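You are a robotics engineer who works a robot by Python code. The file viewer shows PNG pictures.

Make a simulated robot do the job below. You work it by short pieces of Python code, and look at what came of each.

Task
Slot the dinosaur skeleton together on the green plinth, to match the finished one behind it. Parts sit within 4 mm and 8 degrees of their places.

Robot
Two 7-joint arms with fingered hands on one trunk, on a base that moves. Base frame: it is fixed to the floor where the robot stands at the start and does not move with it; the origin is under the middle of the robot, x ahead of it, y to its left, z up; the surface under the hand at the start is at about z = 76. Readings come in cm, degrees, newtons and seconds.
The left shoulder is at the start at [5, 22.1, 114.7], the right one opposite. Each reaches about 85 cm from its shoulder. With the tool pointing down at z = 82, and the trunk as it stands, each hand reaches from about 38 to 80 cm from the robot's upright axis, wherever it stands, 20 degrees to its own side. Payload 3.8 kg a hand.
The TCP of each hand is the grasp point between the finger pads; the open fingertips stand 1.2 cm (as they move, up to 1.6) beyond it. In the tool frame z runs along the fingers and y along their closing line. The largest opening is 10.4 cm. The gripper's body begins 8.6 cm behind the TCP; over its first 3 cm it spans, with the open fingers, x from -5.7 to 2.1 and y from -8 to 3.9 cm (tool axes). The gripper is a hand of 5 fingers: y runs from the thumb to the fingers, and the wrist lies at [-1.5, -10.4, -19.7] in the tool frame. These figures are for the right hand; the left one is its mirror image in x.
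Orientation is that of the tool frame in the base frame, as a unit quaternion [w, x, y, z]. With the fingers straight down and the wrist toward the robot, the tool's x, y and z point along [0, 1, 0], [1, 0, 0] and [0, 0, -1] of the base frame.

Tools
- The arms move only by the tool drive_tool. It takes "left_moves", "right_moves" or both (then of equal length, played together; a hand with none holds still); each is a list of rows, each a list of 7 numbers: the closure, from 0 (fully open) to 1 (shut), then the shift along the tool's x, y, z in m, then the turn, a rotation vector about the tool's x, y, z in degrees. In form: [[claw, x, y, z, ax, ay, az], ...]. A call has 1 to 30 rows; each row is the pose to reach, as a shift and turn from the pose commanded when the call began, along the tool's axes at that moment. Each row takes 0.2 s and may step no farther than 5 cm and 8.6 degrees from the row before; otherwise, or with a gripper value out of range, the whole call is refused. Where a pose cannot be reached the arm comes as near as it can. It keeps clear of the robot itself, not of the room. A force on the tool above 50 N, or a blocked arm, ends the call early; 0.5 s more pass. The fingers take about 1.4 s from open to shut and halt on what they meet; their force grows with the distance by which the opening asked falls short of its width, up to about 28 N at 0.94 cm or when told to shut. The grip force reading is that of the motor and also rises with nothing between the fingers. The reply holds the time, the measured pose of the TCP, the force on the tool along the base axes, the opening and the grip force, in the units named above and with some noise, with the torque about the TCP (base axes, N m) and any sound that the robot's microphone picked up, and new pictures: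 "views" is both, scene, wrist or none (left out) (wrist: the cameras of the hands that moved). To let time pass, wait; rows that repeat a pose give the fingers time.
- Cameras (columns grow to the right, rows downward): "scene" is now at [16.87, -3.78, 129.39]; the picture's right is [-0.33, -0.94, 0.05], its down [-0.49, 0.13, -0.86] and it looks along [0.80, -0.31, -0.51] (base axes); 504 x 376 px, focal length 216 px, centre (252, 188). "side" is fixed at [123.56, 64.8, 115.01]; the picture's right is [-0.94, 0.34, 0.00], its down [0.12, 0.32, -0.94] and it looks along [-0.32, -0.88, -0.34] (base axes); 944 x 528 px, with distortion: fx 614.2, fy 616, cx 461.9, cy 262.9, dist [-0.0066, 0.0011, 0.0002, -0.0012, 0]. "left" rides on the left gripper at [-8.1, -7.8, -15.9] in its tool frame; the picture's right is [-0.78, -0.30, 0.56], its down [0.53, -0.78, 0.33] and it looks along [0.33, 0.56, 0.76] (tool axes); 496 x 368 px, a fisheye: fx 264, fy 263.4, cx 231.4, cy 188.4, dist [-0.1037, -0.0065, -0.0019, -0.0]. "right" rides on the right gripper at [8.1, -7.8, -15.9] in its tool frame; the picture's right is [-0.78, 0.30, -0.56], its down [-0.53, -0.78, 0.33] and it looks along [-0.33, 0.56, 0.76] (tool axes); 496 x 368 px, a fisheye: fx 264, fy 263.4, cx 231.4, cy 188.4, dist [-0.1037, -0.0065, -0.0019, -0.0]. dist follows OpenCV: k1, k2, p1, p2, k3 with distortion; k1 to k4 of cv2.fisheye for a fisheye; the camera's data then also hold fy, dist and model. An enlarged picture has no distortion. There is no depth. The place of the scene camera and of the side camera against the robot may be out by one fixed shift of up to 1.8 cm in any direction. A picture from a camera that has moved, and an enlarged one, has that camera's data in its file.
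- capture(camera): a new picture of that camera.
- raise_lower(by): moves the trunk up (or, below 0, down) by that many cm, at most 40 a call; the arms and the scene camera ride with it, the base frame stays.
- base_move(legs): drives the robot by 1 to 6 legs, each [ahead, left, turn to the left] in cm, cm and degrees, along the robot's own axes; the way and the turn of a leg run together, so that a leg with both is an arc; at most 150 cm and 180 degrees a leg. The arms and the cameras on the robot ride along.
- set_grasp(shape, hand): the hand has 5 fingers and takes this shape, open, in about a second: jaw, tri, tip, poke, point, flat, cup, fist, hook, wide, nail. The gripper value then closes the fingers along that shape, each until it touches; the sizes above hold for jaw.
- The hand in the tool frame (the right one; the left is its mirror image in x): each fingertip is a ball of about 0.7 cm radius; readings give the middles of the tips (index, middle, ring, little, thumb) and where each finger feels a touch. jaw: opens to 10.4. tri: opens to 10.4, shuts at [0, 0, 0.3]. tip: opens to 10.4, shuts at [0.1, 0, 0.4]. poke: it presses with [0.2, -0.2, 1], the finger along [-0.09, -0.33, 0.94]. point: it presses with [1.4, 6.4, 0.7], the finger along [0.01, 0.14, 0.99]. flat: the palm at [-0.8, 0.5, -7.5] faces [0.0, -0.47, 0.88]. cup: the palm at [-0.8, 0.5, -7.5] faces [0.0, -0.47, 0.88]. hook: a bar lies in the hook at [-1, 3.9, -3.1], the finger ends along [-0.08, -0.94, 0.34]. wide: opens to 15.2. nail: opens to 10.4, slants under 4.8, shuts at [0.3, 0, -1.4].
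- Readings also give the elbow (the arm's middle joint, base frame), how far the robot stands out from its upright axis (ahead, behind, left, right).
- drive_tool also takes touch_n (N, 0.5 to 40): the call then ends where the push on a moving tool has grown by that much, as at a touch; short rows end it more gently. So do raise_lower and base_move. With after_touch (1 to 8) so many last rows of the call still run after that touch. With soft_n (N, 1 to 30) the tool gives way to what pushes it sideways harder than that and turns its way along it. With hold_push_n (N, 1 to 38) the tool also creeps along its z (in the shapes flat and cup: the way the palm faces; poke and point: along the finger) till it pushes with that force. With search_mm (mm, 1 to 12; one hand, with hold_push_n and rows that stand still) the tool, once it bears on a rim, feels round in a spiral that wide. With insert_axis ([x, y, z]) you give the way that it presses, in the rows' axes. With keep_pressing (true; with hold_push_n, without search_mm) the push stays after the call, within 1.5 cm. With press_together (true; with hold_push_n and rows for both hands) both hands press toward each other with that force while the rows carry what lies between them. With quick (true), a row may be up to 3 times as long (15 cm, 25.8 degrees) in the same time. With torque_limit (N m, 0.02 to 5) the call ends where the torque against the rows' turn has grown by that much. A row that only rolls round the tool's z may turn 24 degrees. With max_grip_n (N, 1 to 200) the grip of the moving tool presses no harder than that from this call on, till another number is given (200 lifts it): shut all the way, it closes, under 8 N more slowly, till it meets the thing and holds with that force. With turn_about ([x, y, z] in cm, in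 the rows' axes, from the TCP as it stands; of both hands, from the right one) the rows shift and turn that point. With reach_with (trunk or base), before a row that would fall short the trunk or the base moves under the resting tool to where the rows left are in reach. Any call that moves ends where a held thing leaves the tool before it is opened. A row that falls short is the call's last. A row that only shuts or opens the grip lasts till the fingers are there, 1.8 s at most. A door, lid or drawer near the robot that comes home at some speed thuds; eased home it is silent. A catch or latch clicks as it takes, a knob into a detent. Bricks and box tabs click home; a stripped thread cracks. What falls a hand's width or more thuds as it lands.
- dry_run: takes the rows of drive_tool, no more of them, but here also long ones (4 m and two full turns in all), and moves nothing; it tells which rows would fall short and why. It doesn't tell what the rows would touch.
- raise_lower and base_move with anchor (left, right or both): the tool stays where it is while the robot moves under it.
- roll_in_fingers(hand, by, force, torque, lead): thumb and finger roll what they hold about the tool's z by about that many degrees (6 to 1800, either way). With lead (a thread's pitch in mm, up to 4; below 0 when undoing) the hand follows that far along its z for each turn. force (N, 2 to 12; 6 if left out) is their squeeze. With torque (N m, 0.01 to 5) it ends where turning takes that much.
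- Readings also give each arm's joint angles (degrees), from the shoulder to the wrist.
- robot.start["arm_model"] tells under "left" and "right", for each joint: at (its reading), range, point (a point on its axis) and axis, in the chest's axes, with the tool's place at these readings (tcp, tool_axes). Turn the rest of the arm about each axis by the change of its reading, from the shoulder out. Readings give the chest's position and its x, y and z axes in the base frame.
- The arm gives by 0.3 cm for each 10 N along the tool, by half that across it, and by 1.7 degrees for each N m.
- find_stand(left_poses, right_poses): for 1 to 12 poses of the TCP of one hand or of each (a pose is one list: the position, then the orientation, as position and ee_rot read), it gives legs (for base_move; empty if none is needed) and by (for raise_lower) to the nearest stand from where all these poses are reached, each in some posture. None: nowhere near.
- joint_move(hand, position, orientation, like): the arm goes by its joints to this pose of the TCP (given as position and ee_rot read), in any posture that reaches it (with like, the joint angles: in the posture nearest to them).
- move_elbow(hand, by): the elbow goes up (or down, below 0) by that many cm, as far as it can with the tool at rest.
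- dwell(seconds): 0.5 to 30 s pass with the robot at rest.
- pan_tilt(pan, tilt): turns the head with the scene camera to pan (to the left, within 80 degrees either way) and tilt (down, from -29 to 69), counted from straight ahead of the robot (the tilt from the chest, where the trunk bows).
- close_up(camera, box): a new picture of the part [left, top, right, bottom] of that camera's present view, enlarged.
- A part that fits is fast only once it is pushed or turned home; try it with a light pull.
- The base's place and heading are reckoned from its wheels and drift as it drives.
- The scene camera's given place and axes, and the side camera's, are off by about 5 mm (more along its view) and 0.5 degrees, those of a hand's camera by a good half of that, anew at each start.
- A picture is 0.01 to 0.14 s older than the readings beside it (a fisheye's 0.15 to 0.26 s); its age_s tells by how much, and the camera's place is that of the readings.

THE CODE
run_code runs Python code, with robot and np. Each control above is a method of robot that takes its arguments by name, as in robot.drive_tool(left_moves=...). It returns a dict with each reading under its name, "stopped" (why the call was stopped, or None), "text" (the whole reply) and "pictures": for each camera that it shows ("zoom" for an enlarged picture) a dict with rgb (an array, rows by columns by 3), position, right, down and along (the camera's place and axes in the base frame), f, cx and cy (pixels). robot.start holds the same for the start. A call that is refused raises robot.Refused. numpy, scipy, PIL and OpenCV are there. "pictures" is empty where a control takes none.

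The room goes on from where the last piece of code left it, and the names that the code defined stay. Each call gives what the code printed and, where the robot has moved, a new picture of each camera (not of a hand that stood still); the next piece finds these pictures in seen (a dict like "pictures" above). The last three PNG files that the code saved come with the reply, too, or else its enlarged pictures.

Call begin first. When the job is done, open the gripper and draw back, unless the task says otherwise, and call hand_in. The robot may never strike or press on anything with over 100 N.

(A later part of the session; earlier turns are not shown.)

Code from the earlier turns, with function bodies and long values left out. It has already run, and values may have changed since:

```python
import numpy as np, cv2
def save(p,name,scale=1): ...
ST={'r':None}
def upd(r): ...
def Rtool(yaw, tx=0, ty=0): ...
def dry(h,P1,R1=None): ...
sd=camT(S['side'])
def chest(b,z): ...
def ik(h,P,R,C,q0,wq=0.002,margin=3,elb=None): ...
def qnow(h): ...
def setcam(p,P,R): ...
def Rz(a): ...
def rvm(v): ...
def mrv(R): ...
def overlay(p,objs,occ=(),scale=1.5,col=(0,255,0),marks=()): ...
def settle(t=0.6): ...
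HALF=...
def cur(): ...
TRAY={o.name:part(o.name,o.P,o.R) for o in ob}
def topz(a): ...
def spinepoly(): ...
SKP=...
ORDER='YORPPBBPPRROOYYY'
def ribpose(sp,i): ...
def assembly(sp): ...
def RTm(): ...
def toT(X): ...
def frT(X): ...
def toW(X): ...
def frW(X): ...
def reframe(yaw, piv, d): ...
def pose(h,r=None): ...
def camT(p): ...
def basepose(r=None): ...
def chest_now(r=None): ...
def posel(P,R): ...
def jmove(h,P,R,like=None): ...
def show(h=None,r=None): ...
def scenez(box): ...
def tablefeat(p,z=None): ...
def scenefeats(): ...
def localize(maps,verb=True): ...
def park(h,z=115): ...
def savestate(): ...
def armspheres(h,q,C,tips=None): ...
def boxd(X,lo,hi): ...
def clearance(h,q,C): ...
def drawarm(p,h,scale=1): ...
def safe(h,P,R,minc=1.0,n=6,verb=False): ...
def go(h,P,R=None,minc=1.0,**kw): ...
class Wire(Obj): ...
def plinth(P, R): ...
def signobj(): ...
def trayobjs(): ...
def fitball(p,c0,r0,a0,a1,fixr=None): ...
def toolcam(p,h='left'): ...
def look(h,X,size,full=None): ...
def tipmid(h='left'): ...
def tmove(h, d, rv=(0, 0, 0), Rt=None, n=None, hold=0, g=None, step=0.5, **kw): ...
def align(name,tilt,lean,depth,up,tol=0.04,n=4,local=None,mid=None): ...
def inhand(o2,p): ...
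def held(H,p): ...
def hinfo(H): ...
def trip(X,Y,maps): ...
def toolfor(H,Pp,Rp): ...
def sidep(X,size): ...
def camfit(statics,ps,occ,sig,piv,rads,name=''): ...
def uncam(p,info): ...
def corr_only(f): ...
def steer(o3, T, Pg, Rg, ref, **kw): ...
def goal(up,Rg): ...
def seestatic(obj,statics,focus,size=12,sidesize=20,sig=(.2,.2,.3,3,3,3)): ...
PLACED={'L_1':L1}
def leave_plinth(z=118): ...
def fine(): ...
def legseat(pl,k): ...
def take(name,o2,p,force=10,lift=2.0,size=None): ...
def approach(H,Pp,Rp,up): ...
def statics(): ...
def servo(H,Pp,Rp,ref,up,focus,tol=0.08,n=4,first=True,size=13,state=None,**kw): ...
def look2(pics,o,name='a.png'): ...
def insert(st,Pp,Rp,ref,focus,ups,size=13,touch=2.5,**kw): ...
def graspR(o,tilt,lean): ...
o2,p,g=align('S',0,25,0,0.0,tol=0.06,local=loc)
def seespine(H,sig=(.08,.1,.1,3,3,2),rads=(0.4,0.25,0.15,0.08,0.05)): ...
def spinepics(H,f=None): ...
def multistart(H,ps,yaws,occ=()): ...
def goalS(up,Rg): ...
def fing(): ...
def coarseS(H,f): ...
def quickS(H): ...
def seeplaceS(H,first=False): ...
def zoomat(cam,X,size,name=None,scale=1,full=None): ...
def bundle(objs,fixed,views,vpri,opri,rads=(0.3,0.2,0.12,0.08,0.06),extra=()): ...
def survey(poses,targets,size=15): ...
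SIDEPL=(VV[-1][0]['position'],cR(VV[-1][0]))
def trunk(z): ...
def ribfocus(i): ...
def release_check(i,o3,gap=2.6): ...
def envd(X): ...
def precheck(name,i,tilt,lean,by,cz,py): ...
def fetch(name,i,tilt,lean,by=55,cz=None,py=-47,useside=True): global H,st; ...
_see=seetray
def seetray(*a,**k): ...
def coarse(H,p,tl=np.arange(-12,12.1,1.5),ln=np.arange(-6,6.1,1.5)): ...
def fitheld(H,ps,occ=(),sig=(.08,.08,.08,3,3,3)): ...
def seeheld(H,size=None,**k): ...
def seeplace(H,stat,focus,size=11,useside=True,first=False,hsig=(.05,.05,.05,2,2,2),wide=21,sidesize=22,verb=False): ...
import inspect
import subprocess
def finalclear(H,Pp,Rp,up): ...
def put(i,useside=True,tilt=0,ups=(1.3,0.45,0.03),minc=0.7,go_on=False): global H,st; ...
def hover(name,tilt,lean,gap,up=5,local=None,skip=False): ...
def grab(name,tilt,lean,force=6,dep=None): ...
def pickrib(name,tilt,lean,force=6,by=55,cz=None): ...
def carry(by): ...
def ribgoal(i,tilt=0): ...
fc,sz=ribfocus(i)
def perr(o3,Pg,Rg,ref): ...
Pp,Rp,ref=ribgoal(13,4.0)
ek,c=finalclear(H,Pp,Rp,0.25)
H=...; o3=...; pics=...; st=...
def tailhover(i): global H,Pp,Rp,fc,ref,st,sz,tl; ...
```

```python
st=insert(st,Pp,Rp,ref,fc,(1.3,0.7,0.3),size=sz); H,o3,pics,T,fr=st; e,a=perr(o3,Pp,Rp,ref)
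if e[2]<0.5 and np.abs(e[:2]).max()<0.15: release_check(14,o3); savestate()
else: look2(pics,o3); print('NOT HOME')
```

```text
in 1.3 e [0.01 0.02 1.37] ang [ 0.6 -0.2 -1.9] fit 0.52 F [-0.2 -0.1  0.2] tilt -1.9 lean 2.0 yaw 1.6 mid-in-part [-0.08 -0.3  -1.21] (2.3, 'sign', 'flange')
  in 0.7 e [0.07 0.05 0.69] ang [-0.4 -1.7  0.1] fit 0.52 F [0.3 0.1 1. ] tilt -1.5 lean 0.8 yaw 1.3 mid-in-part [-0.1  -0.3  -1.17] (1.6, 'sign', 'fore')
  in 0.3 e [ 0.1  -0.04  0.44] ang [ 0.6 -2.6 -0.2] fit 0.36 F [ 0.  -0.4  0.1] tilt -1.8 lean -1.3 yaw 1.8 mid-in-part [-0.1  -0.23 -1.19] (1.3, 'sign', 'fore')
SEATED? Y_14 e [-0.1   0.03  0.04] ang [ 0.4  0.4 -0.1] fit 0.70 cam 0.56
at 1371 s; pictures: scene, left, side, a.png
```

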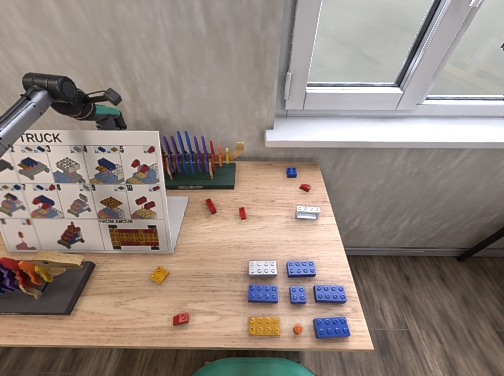

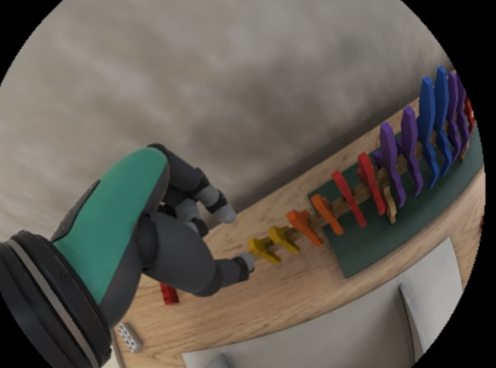

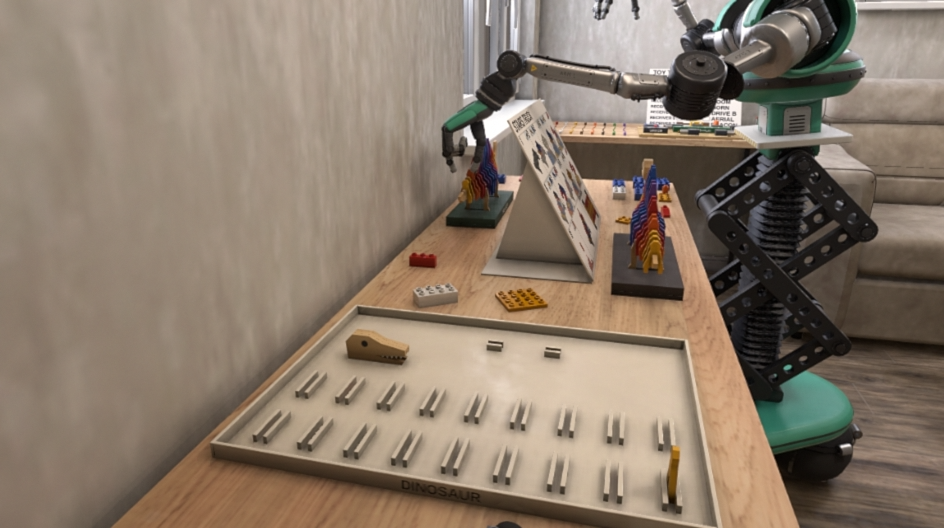

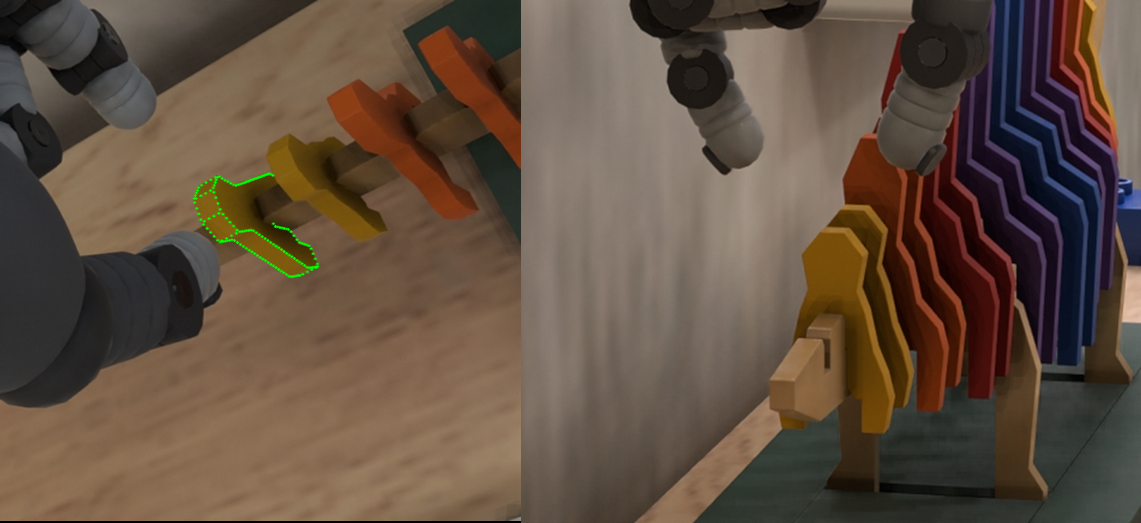

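```python
def ribgoal(i,tilt=0):
    Pp,Rp=ribpose(PLACED['S'],i); ref=np.array([0,0,HALF[ORDER[i]][-1][1]-(0.65 if tilt else 0)])
    if tilt: Pp=Pp+[-0.05,-0.09,0]
    Rg=rvm([0,tilt,0])@Rz(mrv(Rp)[2]); return Pp+Rp@ref-Rg@ref,Rg,ref
def tailhover(i):
    global H,st,Pp,Rp,ref,fc,sz,tl
    H,o3,p3,info=seeheld(H,verb=False); print(hinfo(H)); tl=5
    Pp,Rp,ref=ribgoal(i,tl); fc,sz=ribfocus(i); approach(H,Pp,Rp,5.5)
    print(toW(ST['r']['left_elbow'])); upd(robot.move_elbow(hand='left',by=4)); settle(); print(toW(ST['r']['left_elbow']))
    st=servo(H,Pp,Rp,ref,2.4,fc,size=sz,tol=0.1,n=1); H=st[0]
    up_=H.R[:,2]; ht=np.degrees(np.arctan2(-up_[1],-up_[2])); tl=float(np.clip(2-ht,3,8)); Pp,Rp,ref=ribgoal(i,tl)
    st=servo(H,Pp,Rp,ref,2.4,fc,size=sz,tol=0.08,n=4,first=False,state=st); H,o3,pics,T,fr=st
    print(hinfo(H),'tilt',tl,finalclear(H,Pp,Rp,0.3),qnow('left').round(),toW(ST['r']['left_elbow'])); look2(pics,o3)
fetch('Y1',15,3,2,by=57,py=-39); tailhover(15)
```

```text
Y1 -> 15 tray 0.0 (5.0, 'parts', 'thumb') elbow 125.0 | plinth 0.0 (0.9, 'sign', 'flange') elbow 54.0
loc n 1621 / 3509 yaw -0.87 d [1.58 1.19] at [84. 69.] scale 0.9994 base [26.32 55.95  0.81] 
  err [-0.19  0.02 -4.91] [-0.13 -0.17  0.37]
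  err [-0.09 -0.04 -0.05] [-0.04 -0.23 -0.13]
  err [-0.05 -0.08 -2.39] [-0.04 -0.23 -0.13]
  err [-0.1  -0.    0.13] [-0.16  0.24  0.2 ]
  err [0.03 0.05 0.05] [ 0.36 -0.4   0.31]
gap 0.67 gf 6.2 ['left_touch: [[-0.07, 0.55, 0.32], -, -, -, [0.03, -0.74, 0.29]]']
held tilt -3.2 lean 2.8 yaw 0.6 mid-in-part [-0.11 -0.12 -1.13] 0.71
q [ 34.  83.  15. 116. 107. -93.  -2.]
loc n 2466 / 3835 yaw -0.04 d [-0.48 -0.92] at [ 82. -37.] scale 0.9981 base [ 28.   -38.61  -0.45] 
tilt -4.9 lean 3.1 yaw 1.0 mid-in-part [-0.14 -0.13 -1.17]
[ 54.21   1.27 123.58]
[ 55.38  -0.35 125.1 ]
  e [-0.38  0.09  6.11] ang [0.4 0.3 0.8] fit 0.52 (4.4, 'sign', 'flange')
  e [ 0.06 -0.02  2.42] ang [-1.8  0.1 -0.6] fit 0.57 (2.0, 'sign', 'flange')
  e [ 0.06 -0.02  2.42] ang [-2.   0.1 -0.6] fit 0.57 (2.0, 'sign', 'flange')
  e [0.01 0.03 2.4 ] ang [ 0.2 -0.4  0.1] fit 0.56 (2.7, 'sign', 'flange')
tilt -3.4 lean 3.1 yaw 0.2 mid-in-part [-0.07 -0.21 -1.28] tilt 5.220090002233471 (np.float64(1.2566967584139128), (1.0, 'sign', 'flange')) [-66. 143.  30.  54. 131. -28.  -0.] [ 56.1   -0.63 121.99]
at 1422 s; pictures: scene, right, left, side, a.png
```

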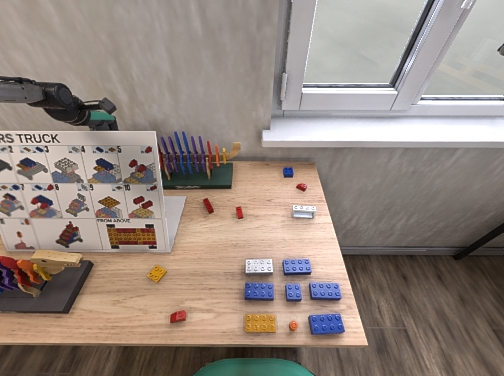

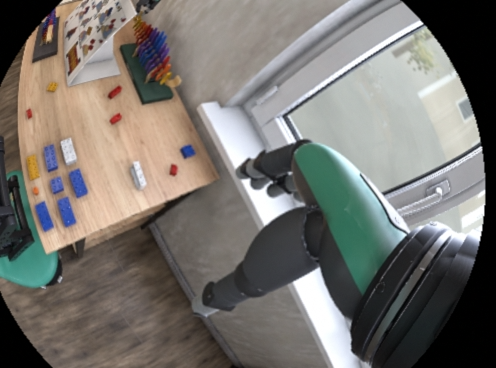

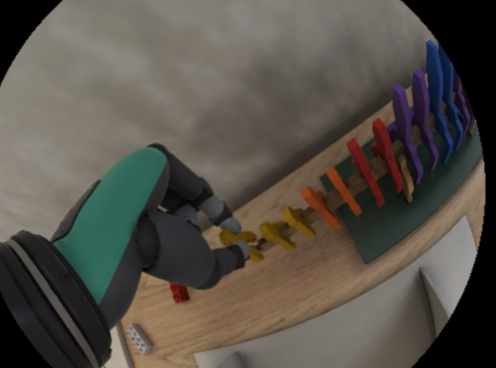

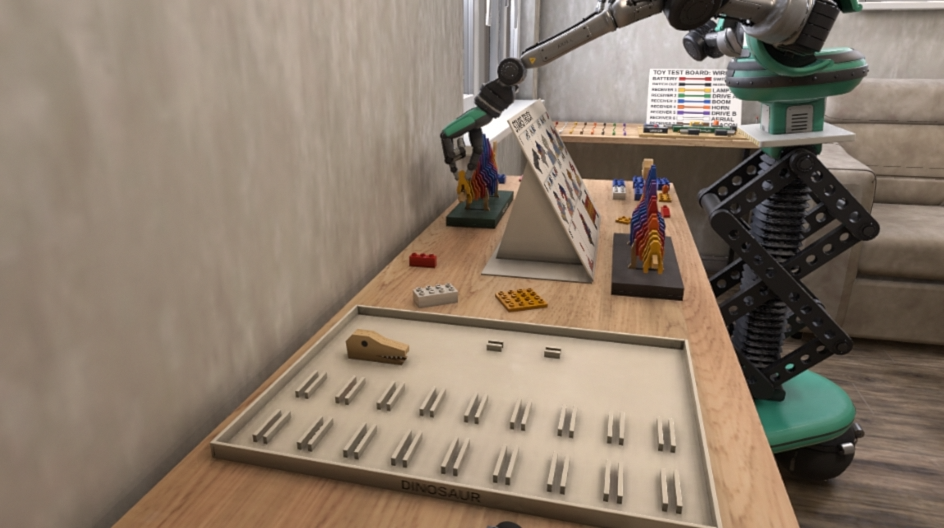

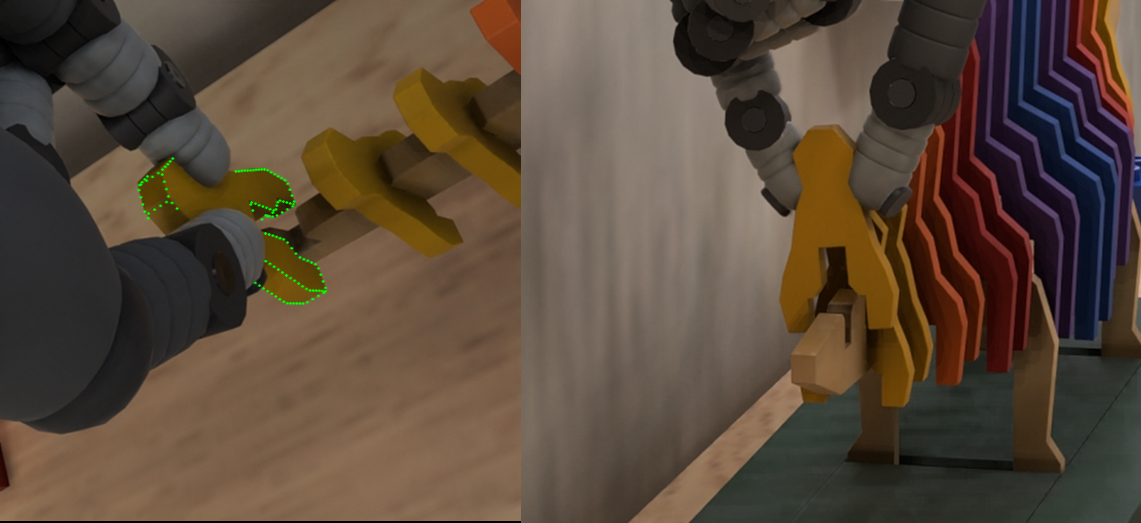

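```python
P,R=pose('left'); q=qnow('left')
for dz in (0,-1,-2.1,-3):
    q,e=ik('left',P+[0,0,dz],R,chest_now(),q,margin=0); print(dz,round(e,2),q.round(1),clearance('left',q,chest_now()))
print(dry('left',P+[0,0,-2.3],R)['text']); fine()
```

```text
0 0.0 [-66.  143.2  29.4  53.8 131.9 -27.3  -0.6] (2.8, 'sign', 'flange')
-1 0.0 [-66.  145.9  23.7  53.  141.2 -24.9  -5.1] (2.2, 'sign', 'flange')
-2.1 0.32 [-66.  147.   20.6  53.9 145.5 -22.5  -6.9] (1.4, 'sign', 'flange')
-3 0.7 [-66.  147.   19.6  55.2 145.7 -20.7  -6.5] (0.6, 'sign', 'flange')
every row is in reach
left fingertips at the last pose, as now bent (base frame): [[68.2, -68.2, 86.2], [68.1, -67.2, 92.5], [69.2, -66.0, 93.4], [70.1, -65.3, 93.9], [66.9, -66.6, 86.4]]
at 1422 s; pictures: scene, side, z.png
```

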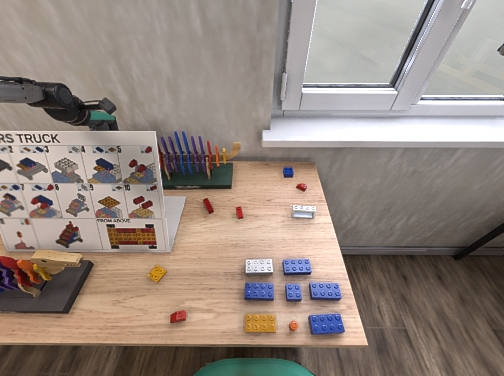

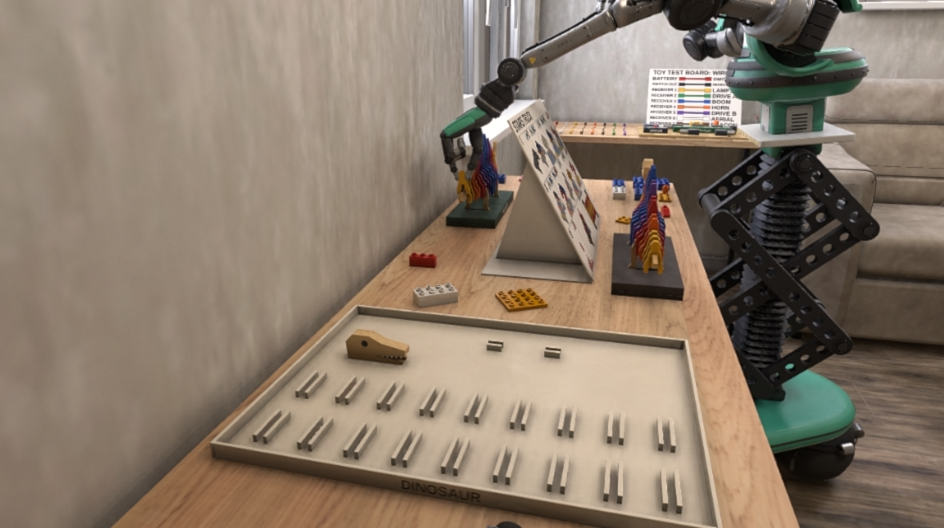

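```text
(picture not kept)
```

```python
Pf=P+[0,0,-2.3]; b=basepose(); print(b,chest_now()[0])
for dy in (0,4):
  for dz in (0,-3,-5,-7):
    C=chest((b[0],b[1]+dy,b[2]),chest_now()[0][2]+dz); q,e=ik('left',Pf,R,C,qnow('left'),margin=1); print(dy,dz,round(e,2),q.round(),clearance('left',q,C),clearance('right',qnow('right'),C))
tmove('left',[0,0,4.5],step=0.6); settle(); print(pose('left')[0],qnow('left').round()); fine()
```

```text
[ 28.   -38.59  -0.45] [ 27.99 -38.6  117.78]
0 0 0.53 [-65. 146.  21.  56. 142. -21.  -4.] (1.1, 'sign', 'flange') (34.3, 'wall', 'palm')
0 -3 0.0 [-59. 142.  26.  60. 129. -26.   3.] (1.5, 'sign', 'flange') (32.8, 'wall', 'palm')
0 -5 0.0 [-53. 141.  24.  64. 128. -27.   5.] (1.5, 'sign', 'wrist') (31.5, 'table', 'upper')
0 -7 0.0 [-47. 140.  23.  67. 127. -28.   6.] (1.5, 'sign', 'wrist') (29.2, 'table', 'upper')
4 0 0.31 [-65. 146.  27.  60. 123. -22.  13.] (1.0, 'sign', 'wrist') (34.3, 'wall', 'palm')
4 -3 0.0 [-56. 146.  22.  65. 126. -23.  13.] (1.1, 'sign', 'wrist') (32.8, 'wall', 'palm')
4 -5 0.0 [-50. 146.  19.  69. 127. -24.  13.] (1.1, 'sign', 'wrist') (30.8, 'table', 'upper')
4 -7 0.0 [-44. 145.  18.  72. 126. -25.  14.] (1.1, 'sign', 'wrist') (28.6, 'table', 'upper')
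[96.06  2.25 93.43] [-60. 142.  29.  56. 130. -32.   1.]
at 1424 s; pictures: scene, left, side, z.png
```

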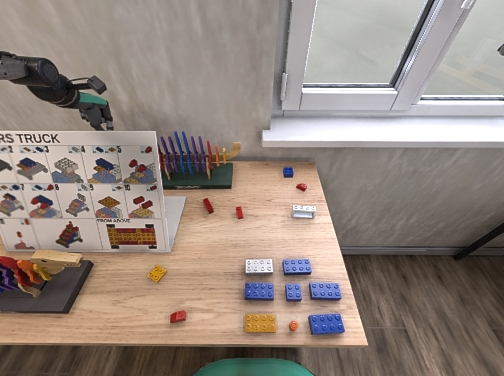

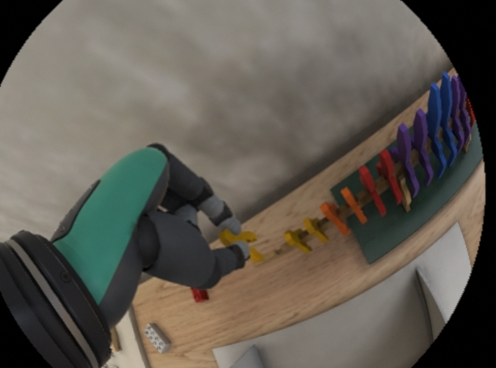

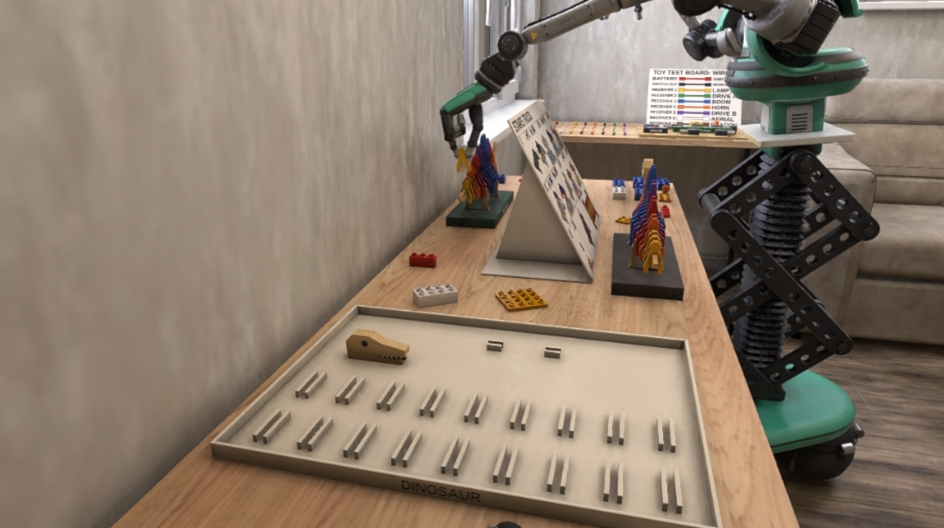

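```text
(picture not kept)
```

```python
r=upd(robot.raise_lower(by=-5.0,anchor='left')); print(r['stopped']); settle(); print(pose('left')[0],qnow('left').round(),chest_now()[0],toW(ST['r']['left_elbow']))
Pp,Rp,ref=ribgoal(15,5.8)
st=servo(H,Pp,Rp,ref,2.4,fc,size=sz,tol=0.08,n=5); H,o3,pics,T,fr=st
print(hinfo(H),finalclear(H,Pp,Rp,0.35),qnow('left').round(),toW(ST['r']['left_elbow'])); look2(pics,o3)
```

```text
None
[96.13  2.36 93.53] [-45. 141.  24.  64. 130. -34.   3.] [ 29.64 -38.63 112.66] [ 54.82   0.48 123.08]
  e [-0.07  0.01  6.83] ang [ 0.8 -0.2  0.4] fit 0.52 (5.2, 'sign', 'flange')
  e [ 0.03 -0.05  2.45] ang [-1.2 -0.1 -0.3] fit 0.54 (2.6, 'sign', 'flange')
  e [0.05 0.02 2.42] ang [-0.2 -0.1  0.2] fit 0.55 (2.9, 'sign', 'flange')
tilt -3.3 lean 3.2 yaw 0.3 mid-in-part [-0.08 -0.22 -1.28] (np.float64(4.007767249256645e-05), (2.2, 'sign', 'flange')) [-51. 139.  28.  63. 125. -32.   5.] [ 55.17   1.35 120.34]
at 1430 s; pictures: scene, right, left, side, a.png
```

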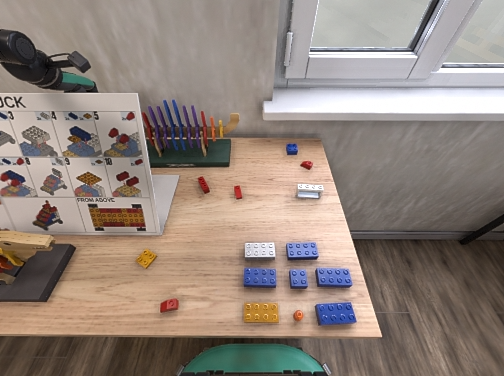

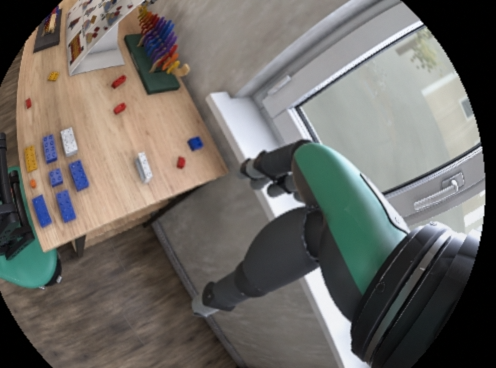

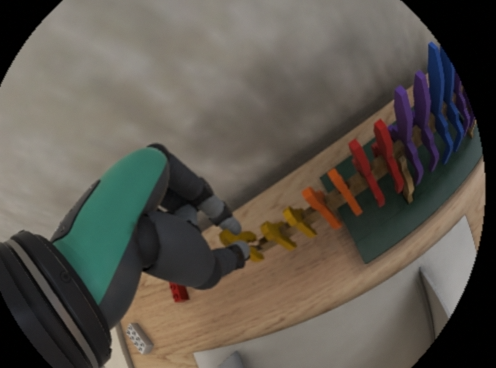

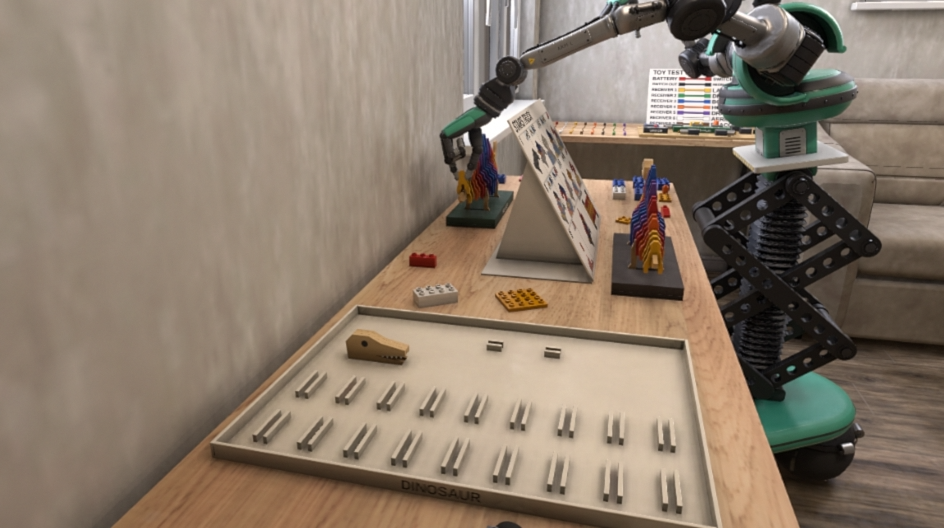

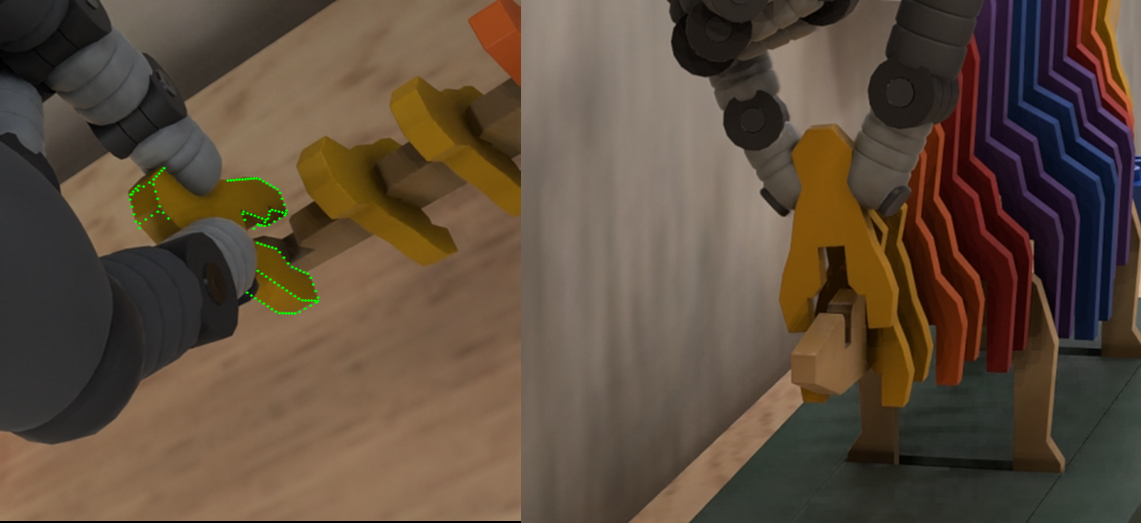

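```python
st=insert(st,Pp,Rp,ref,fc,(1.3,0.75,0.4),size=sz); H,o3,pics,T,fr=st; e,a=perr(o3,Pp,Rp,ref)
if e[2]<0.55 and np.abs(e[:2]).max()<0.15: release_check(15,o3); savestate()
else: look2(pics,o3); print('NOT HOME')
```

```text
in 1.3 e [-0.09  0.01  1.34] ang [ 0.   0.4 -0.1] fit 0.56 F [ 0.1 -0.   0.1] tilt -3.3 lean 3.3 yaw 0.1 mid-in-part [-0.06 -0.24 -1.3 ] (2.4, 'sign', 'flange')
  in 0.75 e [ 0.04 -0.12  0.9 ] ang [ 0.7 -0.6 -0.6] fit 0.33 F [-0.5 -0.2  0.5] tilt -3.7 lean 3.0 yaw 0.7 mid-in-part [-0.08 -0.16 -1.29] (2.0, 'sign', 'flange')
  in 0.4 e [0.01 0.09 0.2 ] ang [-0.9 -0.1  1.6] fit 0.43 F [0.2 0.1 0.2] tilt -2.7 lean 3.2 yaw -1.4 mid-in-part [-0.08 -0.3  -1.22] (1.5, 'sign', 'wrist')
SEATED? Y_15 e [-0.15  0.09 -0.03] ang [-0.1 -0.2 -0.5] fit 0.57 cam 0.53
at 1442 s; pictures: scene, left, side, a.png
```

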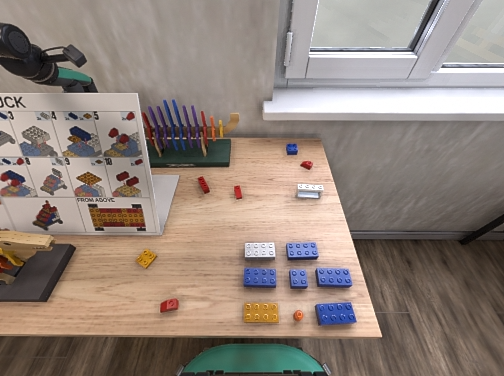

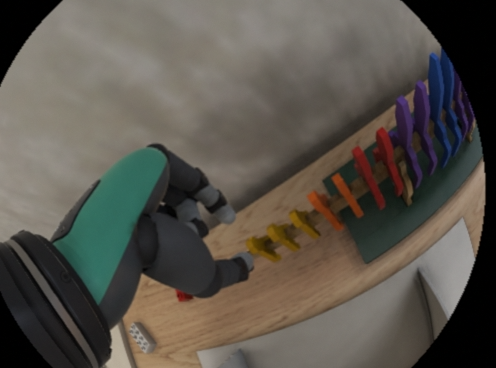

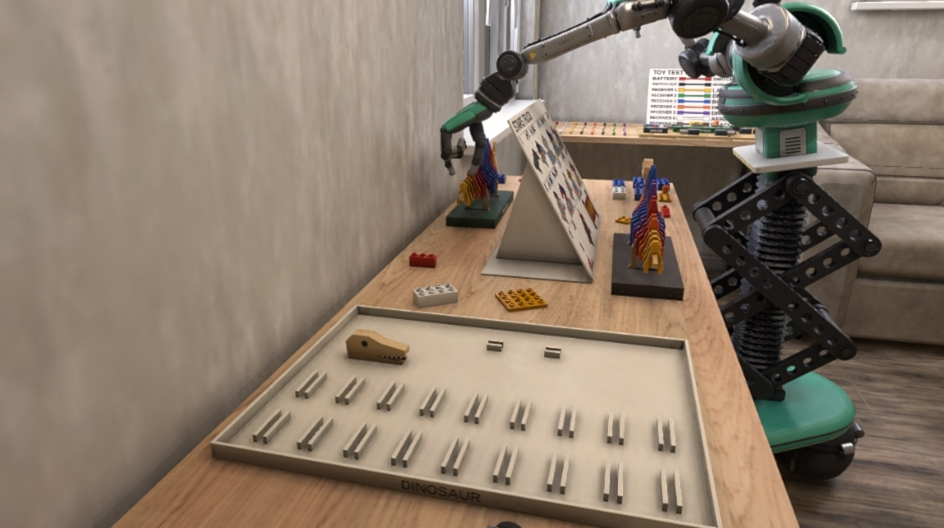

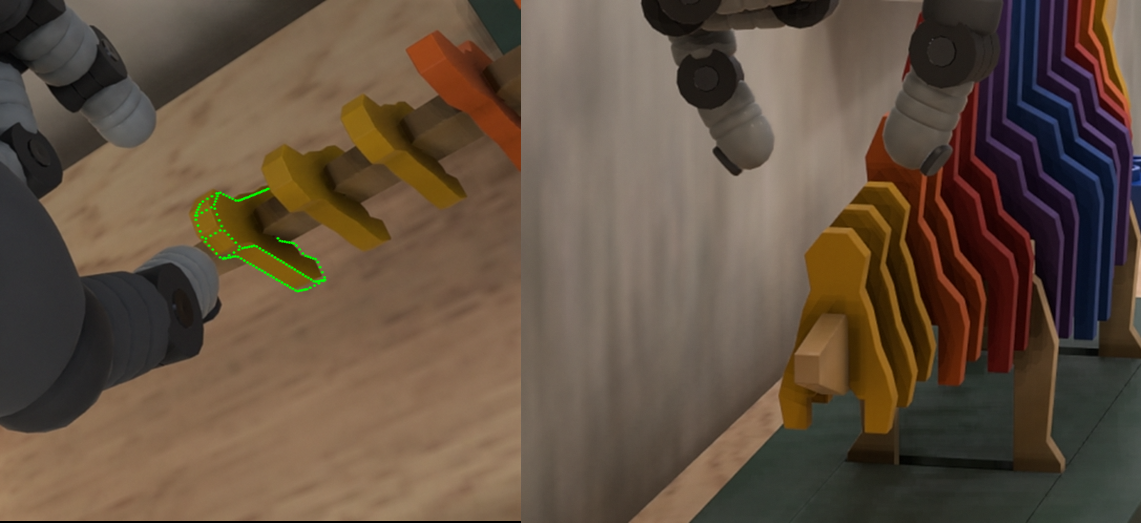

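```python
leave_plinth(114); trunk(118); park('left',117); print(qnow('left').round(),pose('left')[0])
trip(28,48,['tray28','tray']); print(qnow('left').round())
o=TRAY['K']; print(o.P,mrv(o.R),SKP, o.__dict__.keys())
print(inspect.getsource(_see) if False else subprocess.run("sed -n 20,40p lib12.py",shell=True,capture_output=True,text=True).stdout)
print(PLACED['S'].P,mrv(PLACED['S'].R),PLACED['S'].poly.round(2).tolist()); fine()
```

```text
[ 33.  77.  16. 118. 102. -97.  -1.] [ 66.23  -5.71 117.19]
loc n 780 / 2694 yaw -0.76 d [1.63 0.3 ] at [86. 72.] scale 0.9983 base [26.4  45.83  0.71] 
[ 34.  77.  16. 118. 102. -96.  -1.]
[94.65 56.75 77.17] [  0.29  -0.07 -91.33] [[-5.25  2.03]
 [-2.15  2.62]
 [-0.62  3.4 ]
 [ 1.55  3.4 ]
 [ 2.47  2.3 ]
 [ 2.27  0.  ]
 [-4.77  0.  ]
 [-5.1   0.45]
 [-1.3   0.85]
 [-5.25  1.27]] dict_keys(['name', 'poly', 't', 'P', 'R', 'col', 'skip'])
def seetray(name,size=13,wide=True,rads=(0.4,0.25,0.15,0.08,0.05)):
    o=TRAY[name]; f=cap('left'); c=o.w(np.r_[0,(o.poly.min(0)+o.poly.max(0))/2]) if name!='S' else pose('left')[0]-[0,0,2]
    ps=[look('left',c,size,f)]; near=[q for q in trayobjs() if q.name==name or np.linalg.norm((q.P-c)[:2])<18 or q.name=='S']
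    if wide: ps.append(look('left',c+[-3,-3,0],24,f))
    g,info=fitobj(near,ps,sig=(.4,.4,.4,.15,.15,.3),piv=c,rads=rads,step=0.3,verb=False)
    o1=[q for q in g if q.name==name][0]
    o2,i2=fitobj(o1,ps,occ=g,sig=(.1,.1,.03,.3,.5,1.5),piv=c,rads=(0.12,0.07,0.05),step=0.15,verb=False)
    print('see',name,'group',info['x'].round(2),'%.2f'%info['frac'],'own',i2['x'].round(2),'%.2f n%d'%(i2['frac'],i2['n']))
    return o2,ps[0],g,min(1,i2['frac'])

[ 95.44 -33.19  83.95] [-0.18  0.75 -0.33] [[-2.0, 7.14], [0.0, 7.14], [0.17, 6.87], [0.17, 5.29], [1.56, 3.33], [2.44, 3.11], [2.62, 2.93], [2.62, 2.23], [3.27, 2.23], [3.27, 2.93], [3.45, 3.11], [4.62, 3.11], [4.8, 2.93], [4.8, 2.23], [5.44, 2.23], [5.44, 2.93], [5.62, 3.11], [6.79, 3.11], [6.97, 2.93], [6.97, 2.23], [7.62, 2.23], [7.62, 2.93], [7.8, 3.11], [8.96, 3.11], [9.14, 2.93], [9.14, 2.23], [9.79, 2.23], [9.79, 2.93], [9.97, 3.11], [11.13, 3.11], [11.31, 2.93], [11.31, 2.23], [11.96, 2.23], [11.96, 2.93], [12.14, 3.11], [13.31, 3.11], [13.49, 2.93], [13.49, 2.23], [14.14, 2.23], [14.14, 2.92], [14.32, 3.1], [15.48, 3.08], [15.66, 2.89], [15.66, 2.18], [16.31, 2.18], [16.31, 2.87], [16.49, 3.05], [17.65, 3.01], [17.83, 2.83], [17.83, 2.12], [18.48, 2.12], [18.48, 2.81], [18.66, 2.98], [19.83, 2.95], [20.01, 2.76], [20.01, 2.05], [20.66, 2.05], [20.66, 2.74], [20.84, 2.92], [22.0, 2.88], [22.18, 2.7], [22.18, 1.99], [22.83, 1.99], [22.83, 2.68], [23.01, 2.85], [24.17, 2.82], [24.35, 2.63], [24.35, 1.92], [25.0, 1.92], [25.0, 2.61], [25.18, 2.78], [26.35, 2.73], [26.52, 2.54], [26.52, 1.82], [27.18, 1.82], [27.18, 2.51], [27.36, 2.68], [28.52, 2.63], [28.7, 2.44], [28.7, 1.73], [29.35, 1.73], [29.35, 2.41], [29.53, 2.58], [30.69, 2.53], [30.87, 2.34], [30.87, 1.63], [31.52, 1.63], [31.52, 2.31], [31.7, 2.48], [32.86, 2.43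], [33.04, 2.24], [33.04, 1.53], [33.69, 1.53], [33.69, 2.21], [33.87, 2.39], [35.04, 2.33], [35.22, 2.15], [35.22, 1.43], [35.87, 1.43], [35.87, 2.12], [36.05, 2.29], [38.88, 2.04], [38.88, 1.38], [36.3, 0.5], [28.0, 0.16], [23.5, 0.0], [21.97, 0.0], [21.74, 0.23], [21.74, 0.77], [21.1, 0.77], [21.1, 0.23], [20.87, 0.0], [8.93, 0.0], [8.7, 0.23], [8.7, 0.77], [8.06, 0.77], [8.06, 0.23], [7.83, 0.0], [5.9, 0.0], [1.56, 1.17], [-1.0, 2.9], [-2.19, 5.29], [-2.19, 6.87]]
at 1454 s; pictures: scene, right, left, side, z.png
```

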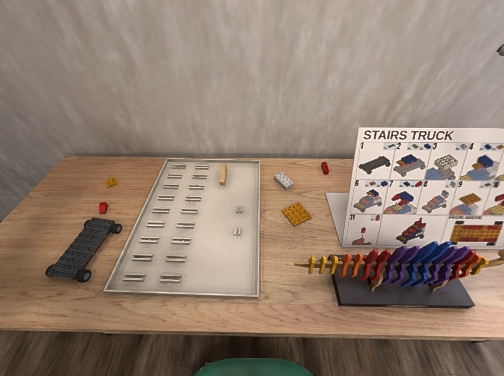

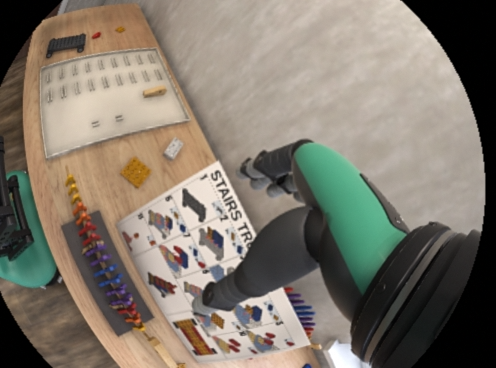

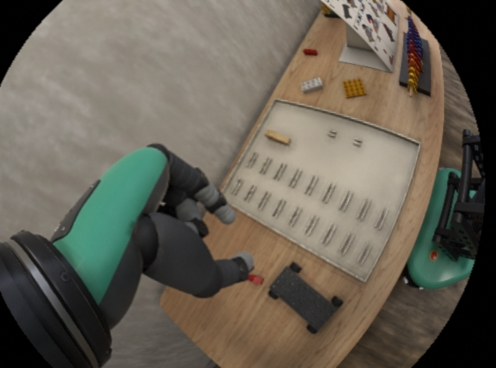

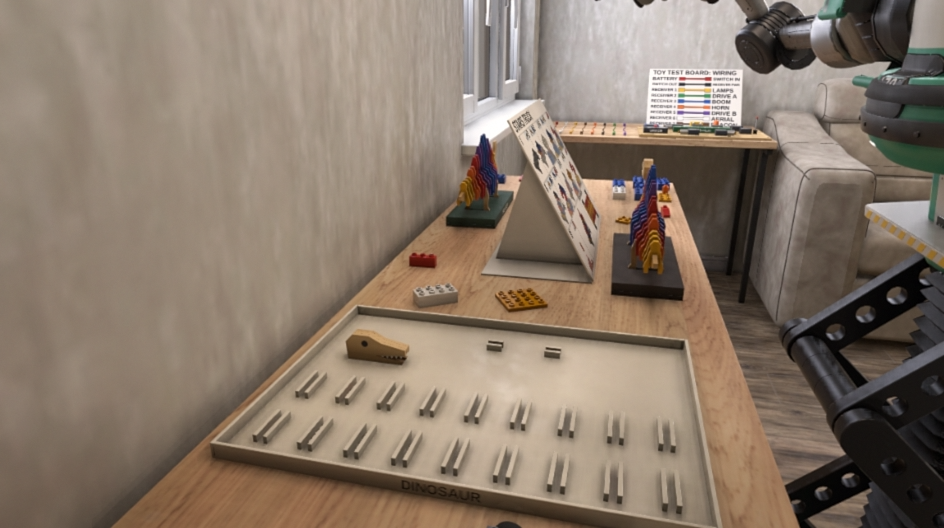

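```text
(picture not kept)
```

```python
o=TRAY['K']; p=SKP; x,y=p[:,0],p[:,1]; cr=x*np.roll(y,-1)-np.roll(x,-1)*y; A=cr.sum()/2; print('centroid',((x+np.roll(x,-1))*cr).sum()/(6*A),((y+np.roll(y,-1))*cr).sum()/(6*A),A)
LK=np.array([0,-0.75,2.0]); S=PLACED['S']; PK=S.w([0,-1.29,5.82]); b=basepose()
for lean in (5,10,15):
    for cz in (108,106):
        R=graspR(o,0,lean); P=o.w(LK)-R@[0,0,0.35]; C=chest((27.8,46,0),cz)
        q,e=ik('left',P,R,C,np.array([93,21,-62,43,98,-85,-75.])); c1=clearance('left',q,C)
        R2=Rtool(0,0,lean); P2=PK+S.R@LK+[0,0,0.35]; C=chest((27.8,-47,0),118); q2,e2=ik('left',P2,R2,C,np.array([80,40,-75,60,60,-55,20.]),elb=110)
        print(lean,cz,round(e,2),q.round(),c1,'|',round(e2,2),q2.round(),clearance('left',q2,C),clearance('right',qnow('right'),chest((27.8,46,0),cz)))
pz=zoomat('side',o.w([0,-1.3,1.7]),12,full=setcam(sd,*SIDEPL)); save(pz['rgb'],'a.png')
```

```text
centroid -0.866251017900737 1.5214193431034961 -19.79155
5 108 0.0 [ 84.  22. -62.  48.  97. -76. -75.] (7.3, 'table', 'thumb') | 0.0 [ 80.  24. -73.  69.  43. -70.  45.] (6.7, 'wall', 'palm') (7.2, 'model', 'elbow')
5 106 0.0 [ 86.  25. -62.  54.  97. -77. -71.] (7.3, 'table', 'thumb') | 0.0 [ 80.  24. -73.  69.  43. -70.  45.] (6.7, 'wall', 'palm') (5.5, 'model', 'elbow')
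10 108 0.0 [ 82.  26. -62.  57.  96. -71. -74.] (7.2, 'table', 'thumb') | 0.0 [ 80.  22. -74.  68.  40. -73.  44.] (6.7, 'wall', 'palm') (7.2, 'model', 'elbow')
10 106 0.0 [ 84.  29. -61.  62.  95. -73. -70.] (7.2, 'table', 'thumb') | 0.0 [ 80.  22. -74.  68.  40. -73.  44.] (6.7, 'wall', 'palm') (5.5, 'model', 'elbow')
15 108 0.0 [ 80.  30. -62.  65.  94. -67. -73.] (7.1, 'table', 'thumb') | 0.0 [ 81.  19. -75.  66.  37. -76.  43.] (6.7, 'wall', 'palm') (7.2, 'model', 'elbow')
15 106 0.0 [ 82.  32. -61.  69.  93. -68. -70.] (7.1, 'table', 'thumb') | 0.0 [ 81.  19. -75.  66.  37. -76.  43.] (6.7, 'wall', 'palm') (5.5, 'model', 'elbow')
at 1454 s; pictures: a.png
```

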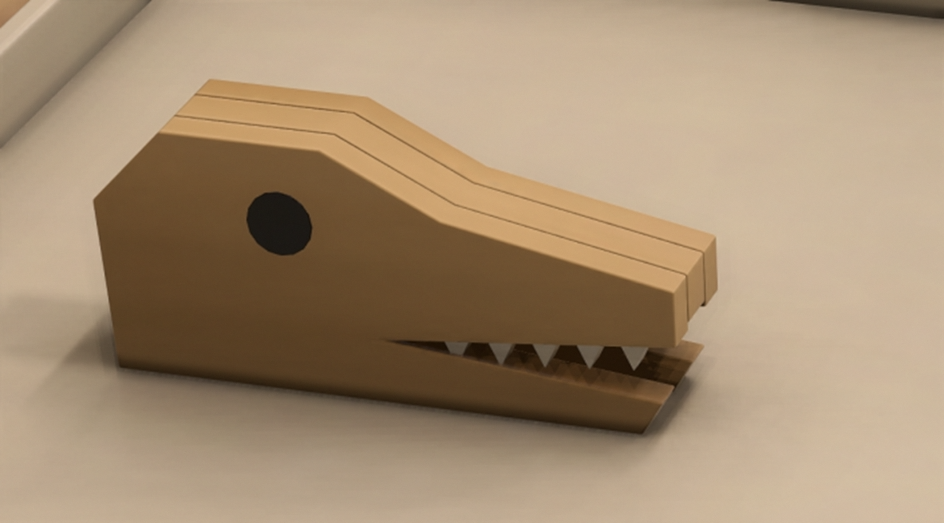

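```python
if basepose()[0]<27.2: trip(27.8,46,['tray28','tray'])
trunk(108); hover('K',0,8,3.2,up=7,local=LK)
o2,p,g=align('K',0,8,0,3.0,tol=0.12,n=3,local=LK); print(o2.P,mrv(o2.R)); save(overlay(p,[o2]),'a.png')
```

```text
loc n 908 / 2845 yaw -0.00 d [0.02 0.02] at [87. 72.] scale 0.9960 base [27.52 46.01  0.11] 
  err [ 0.29 -0.15 -4.31] [-0.05  0.15  0.39]
Traceback (most recent call last):
  File "code113", line 3, in <module>
    o2,p,g=align('K',0,8,0,3.0,tol=0.12,n=3,local=LK); print(o2.P,mrv(o2.R)); save(overlay(p,[o2]),'a.png')
           ~~~~~^^^^^^^^^^^^^^^^^^^^^^^^^^^^^^^^^^^^^
  File "code45", line 43, in align
    if fr<0.3: raise RuntimeError('poor fit')
               ^^^^^^^^^^^^^^^^^^^^^^^^^^^^^^
RuntimeError: poor fit
at 1466 s; pictures: scene, right, left, side, 2336_zoom.png, 2337_zoom.png, 2341_zoom.png
```

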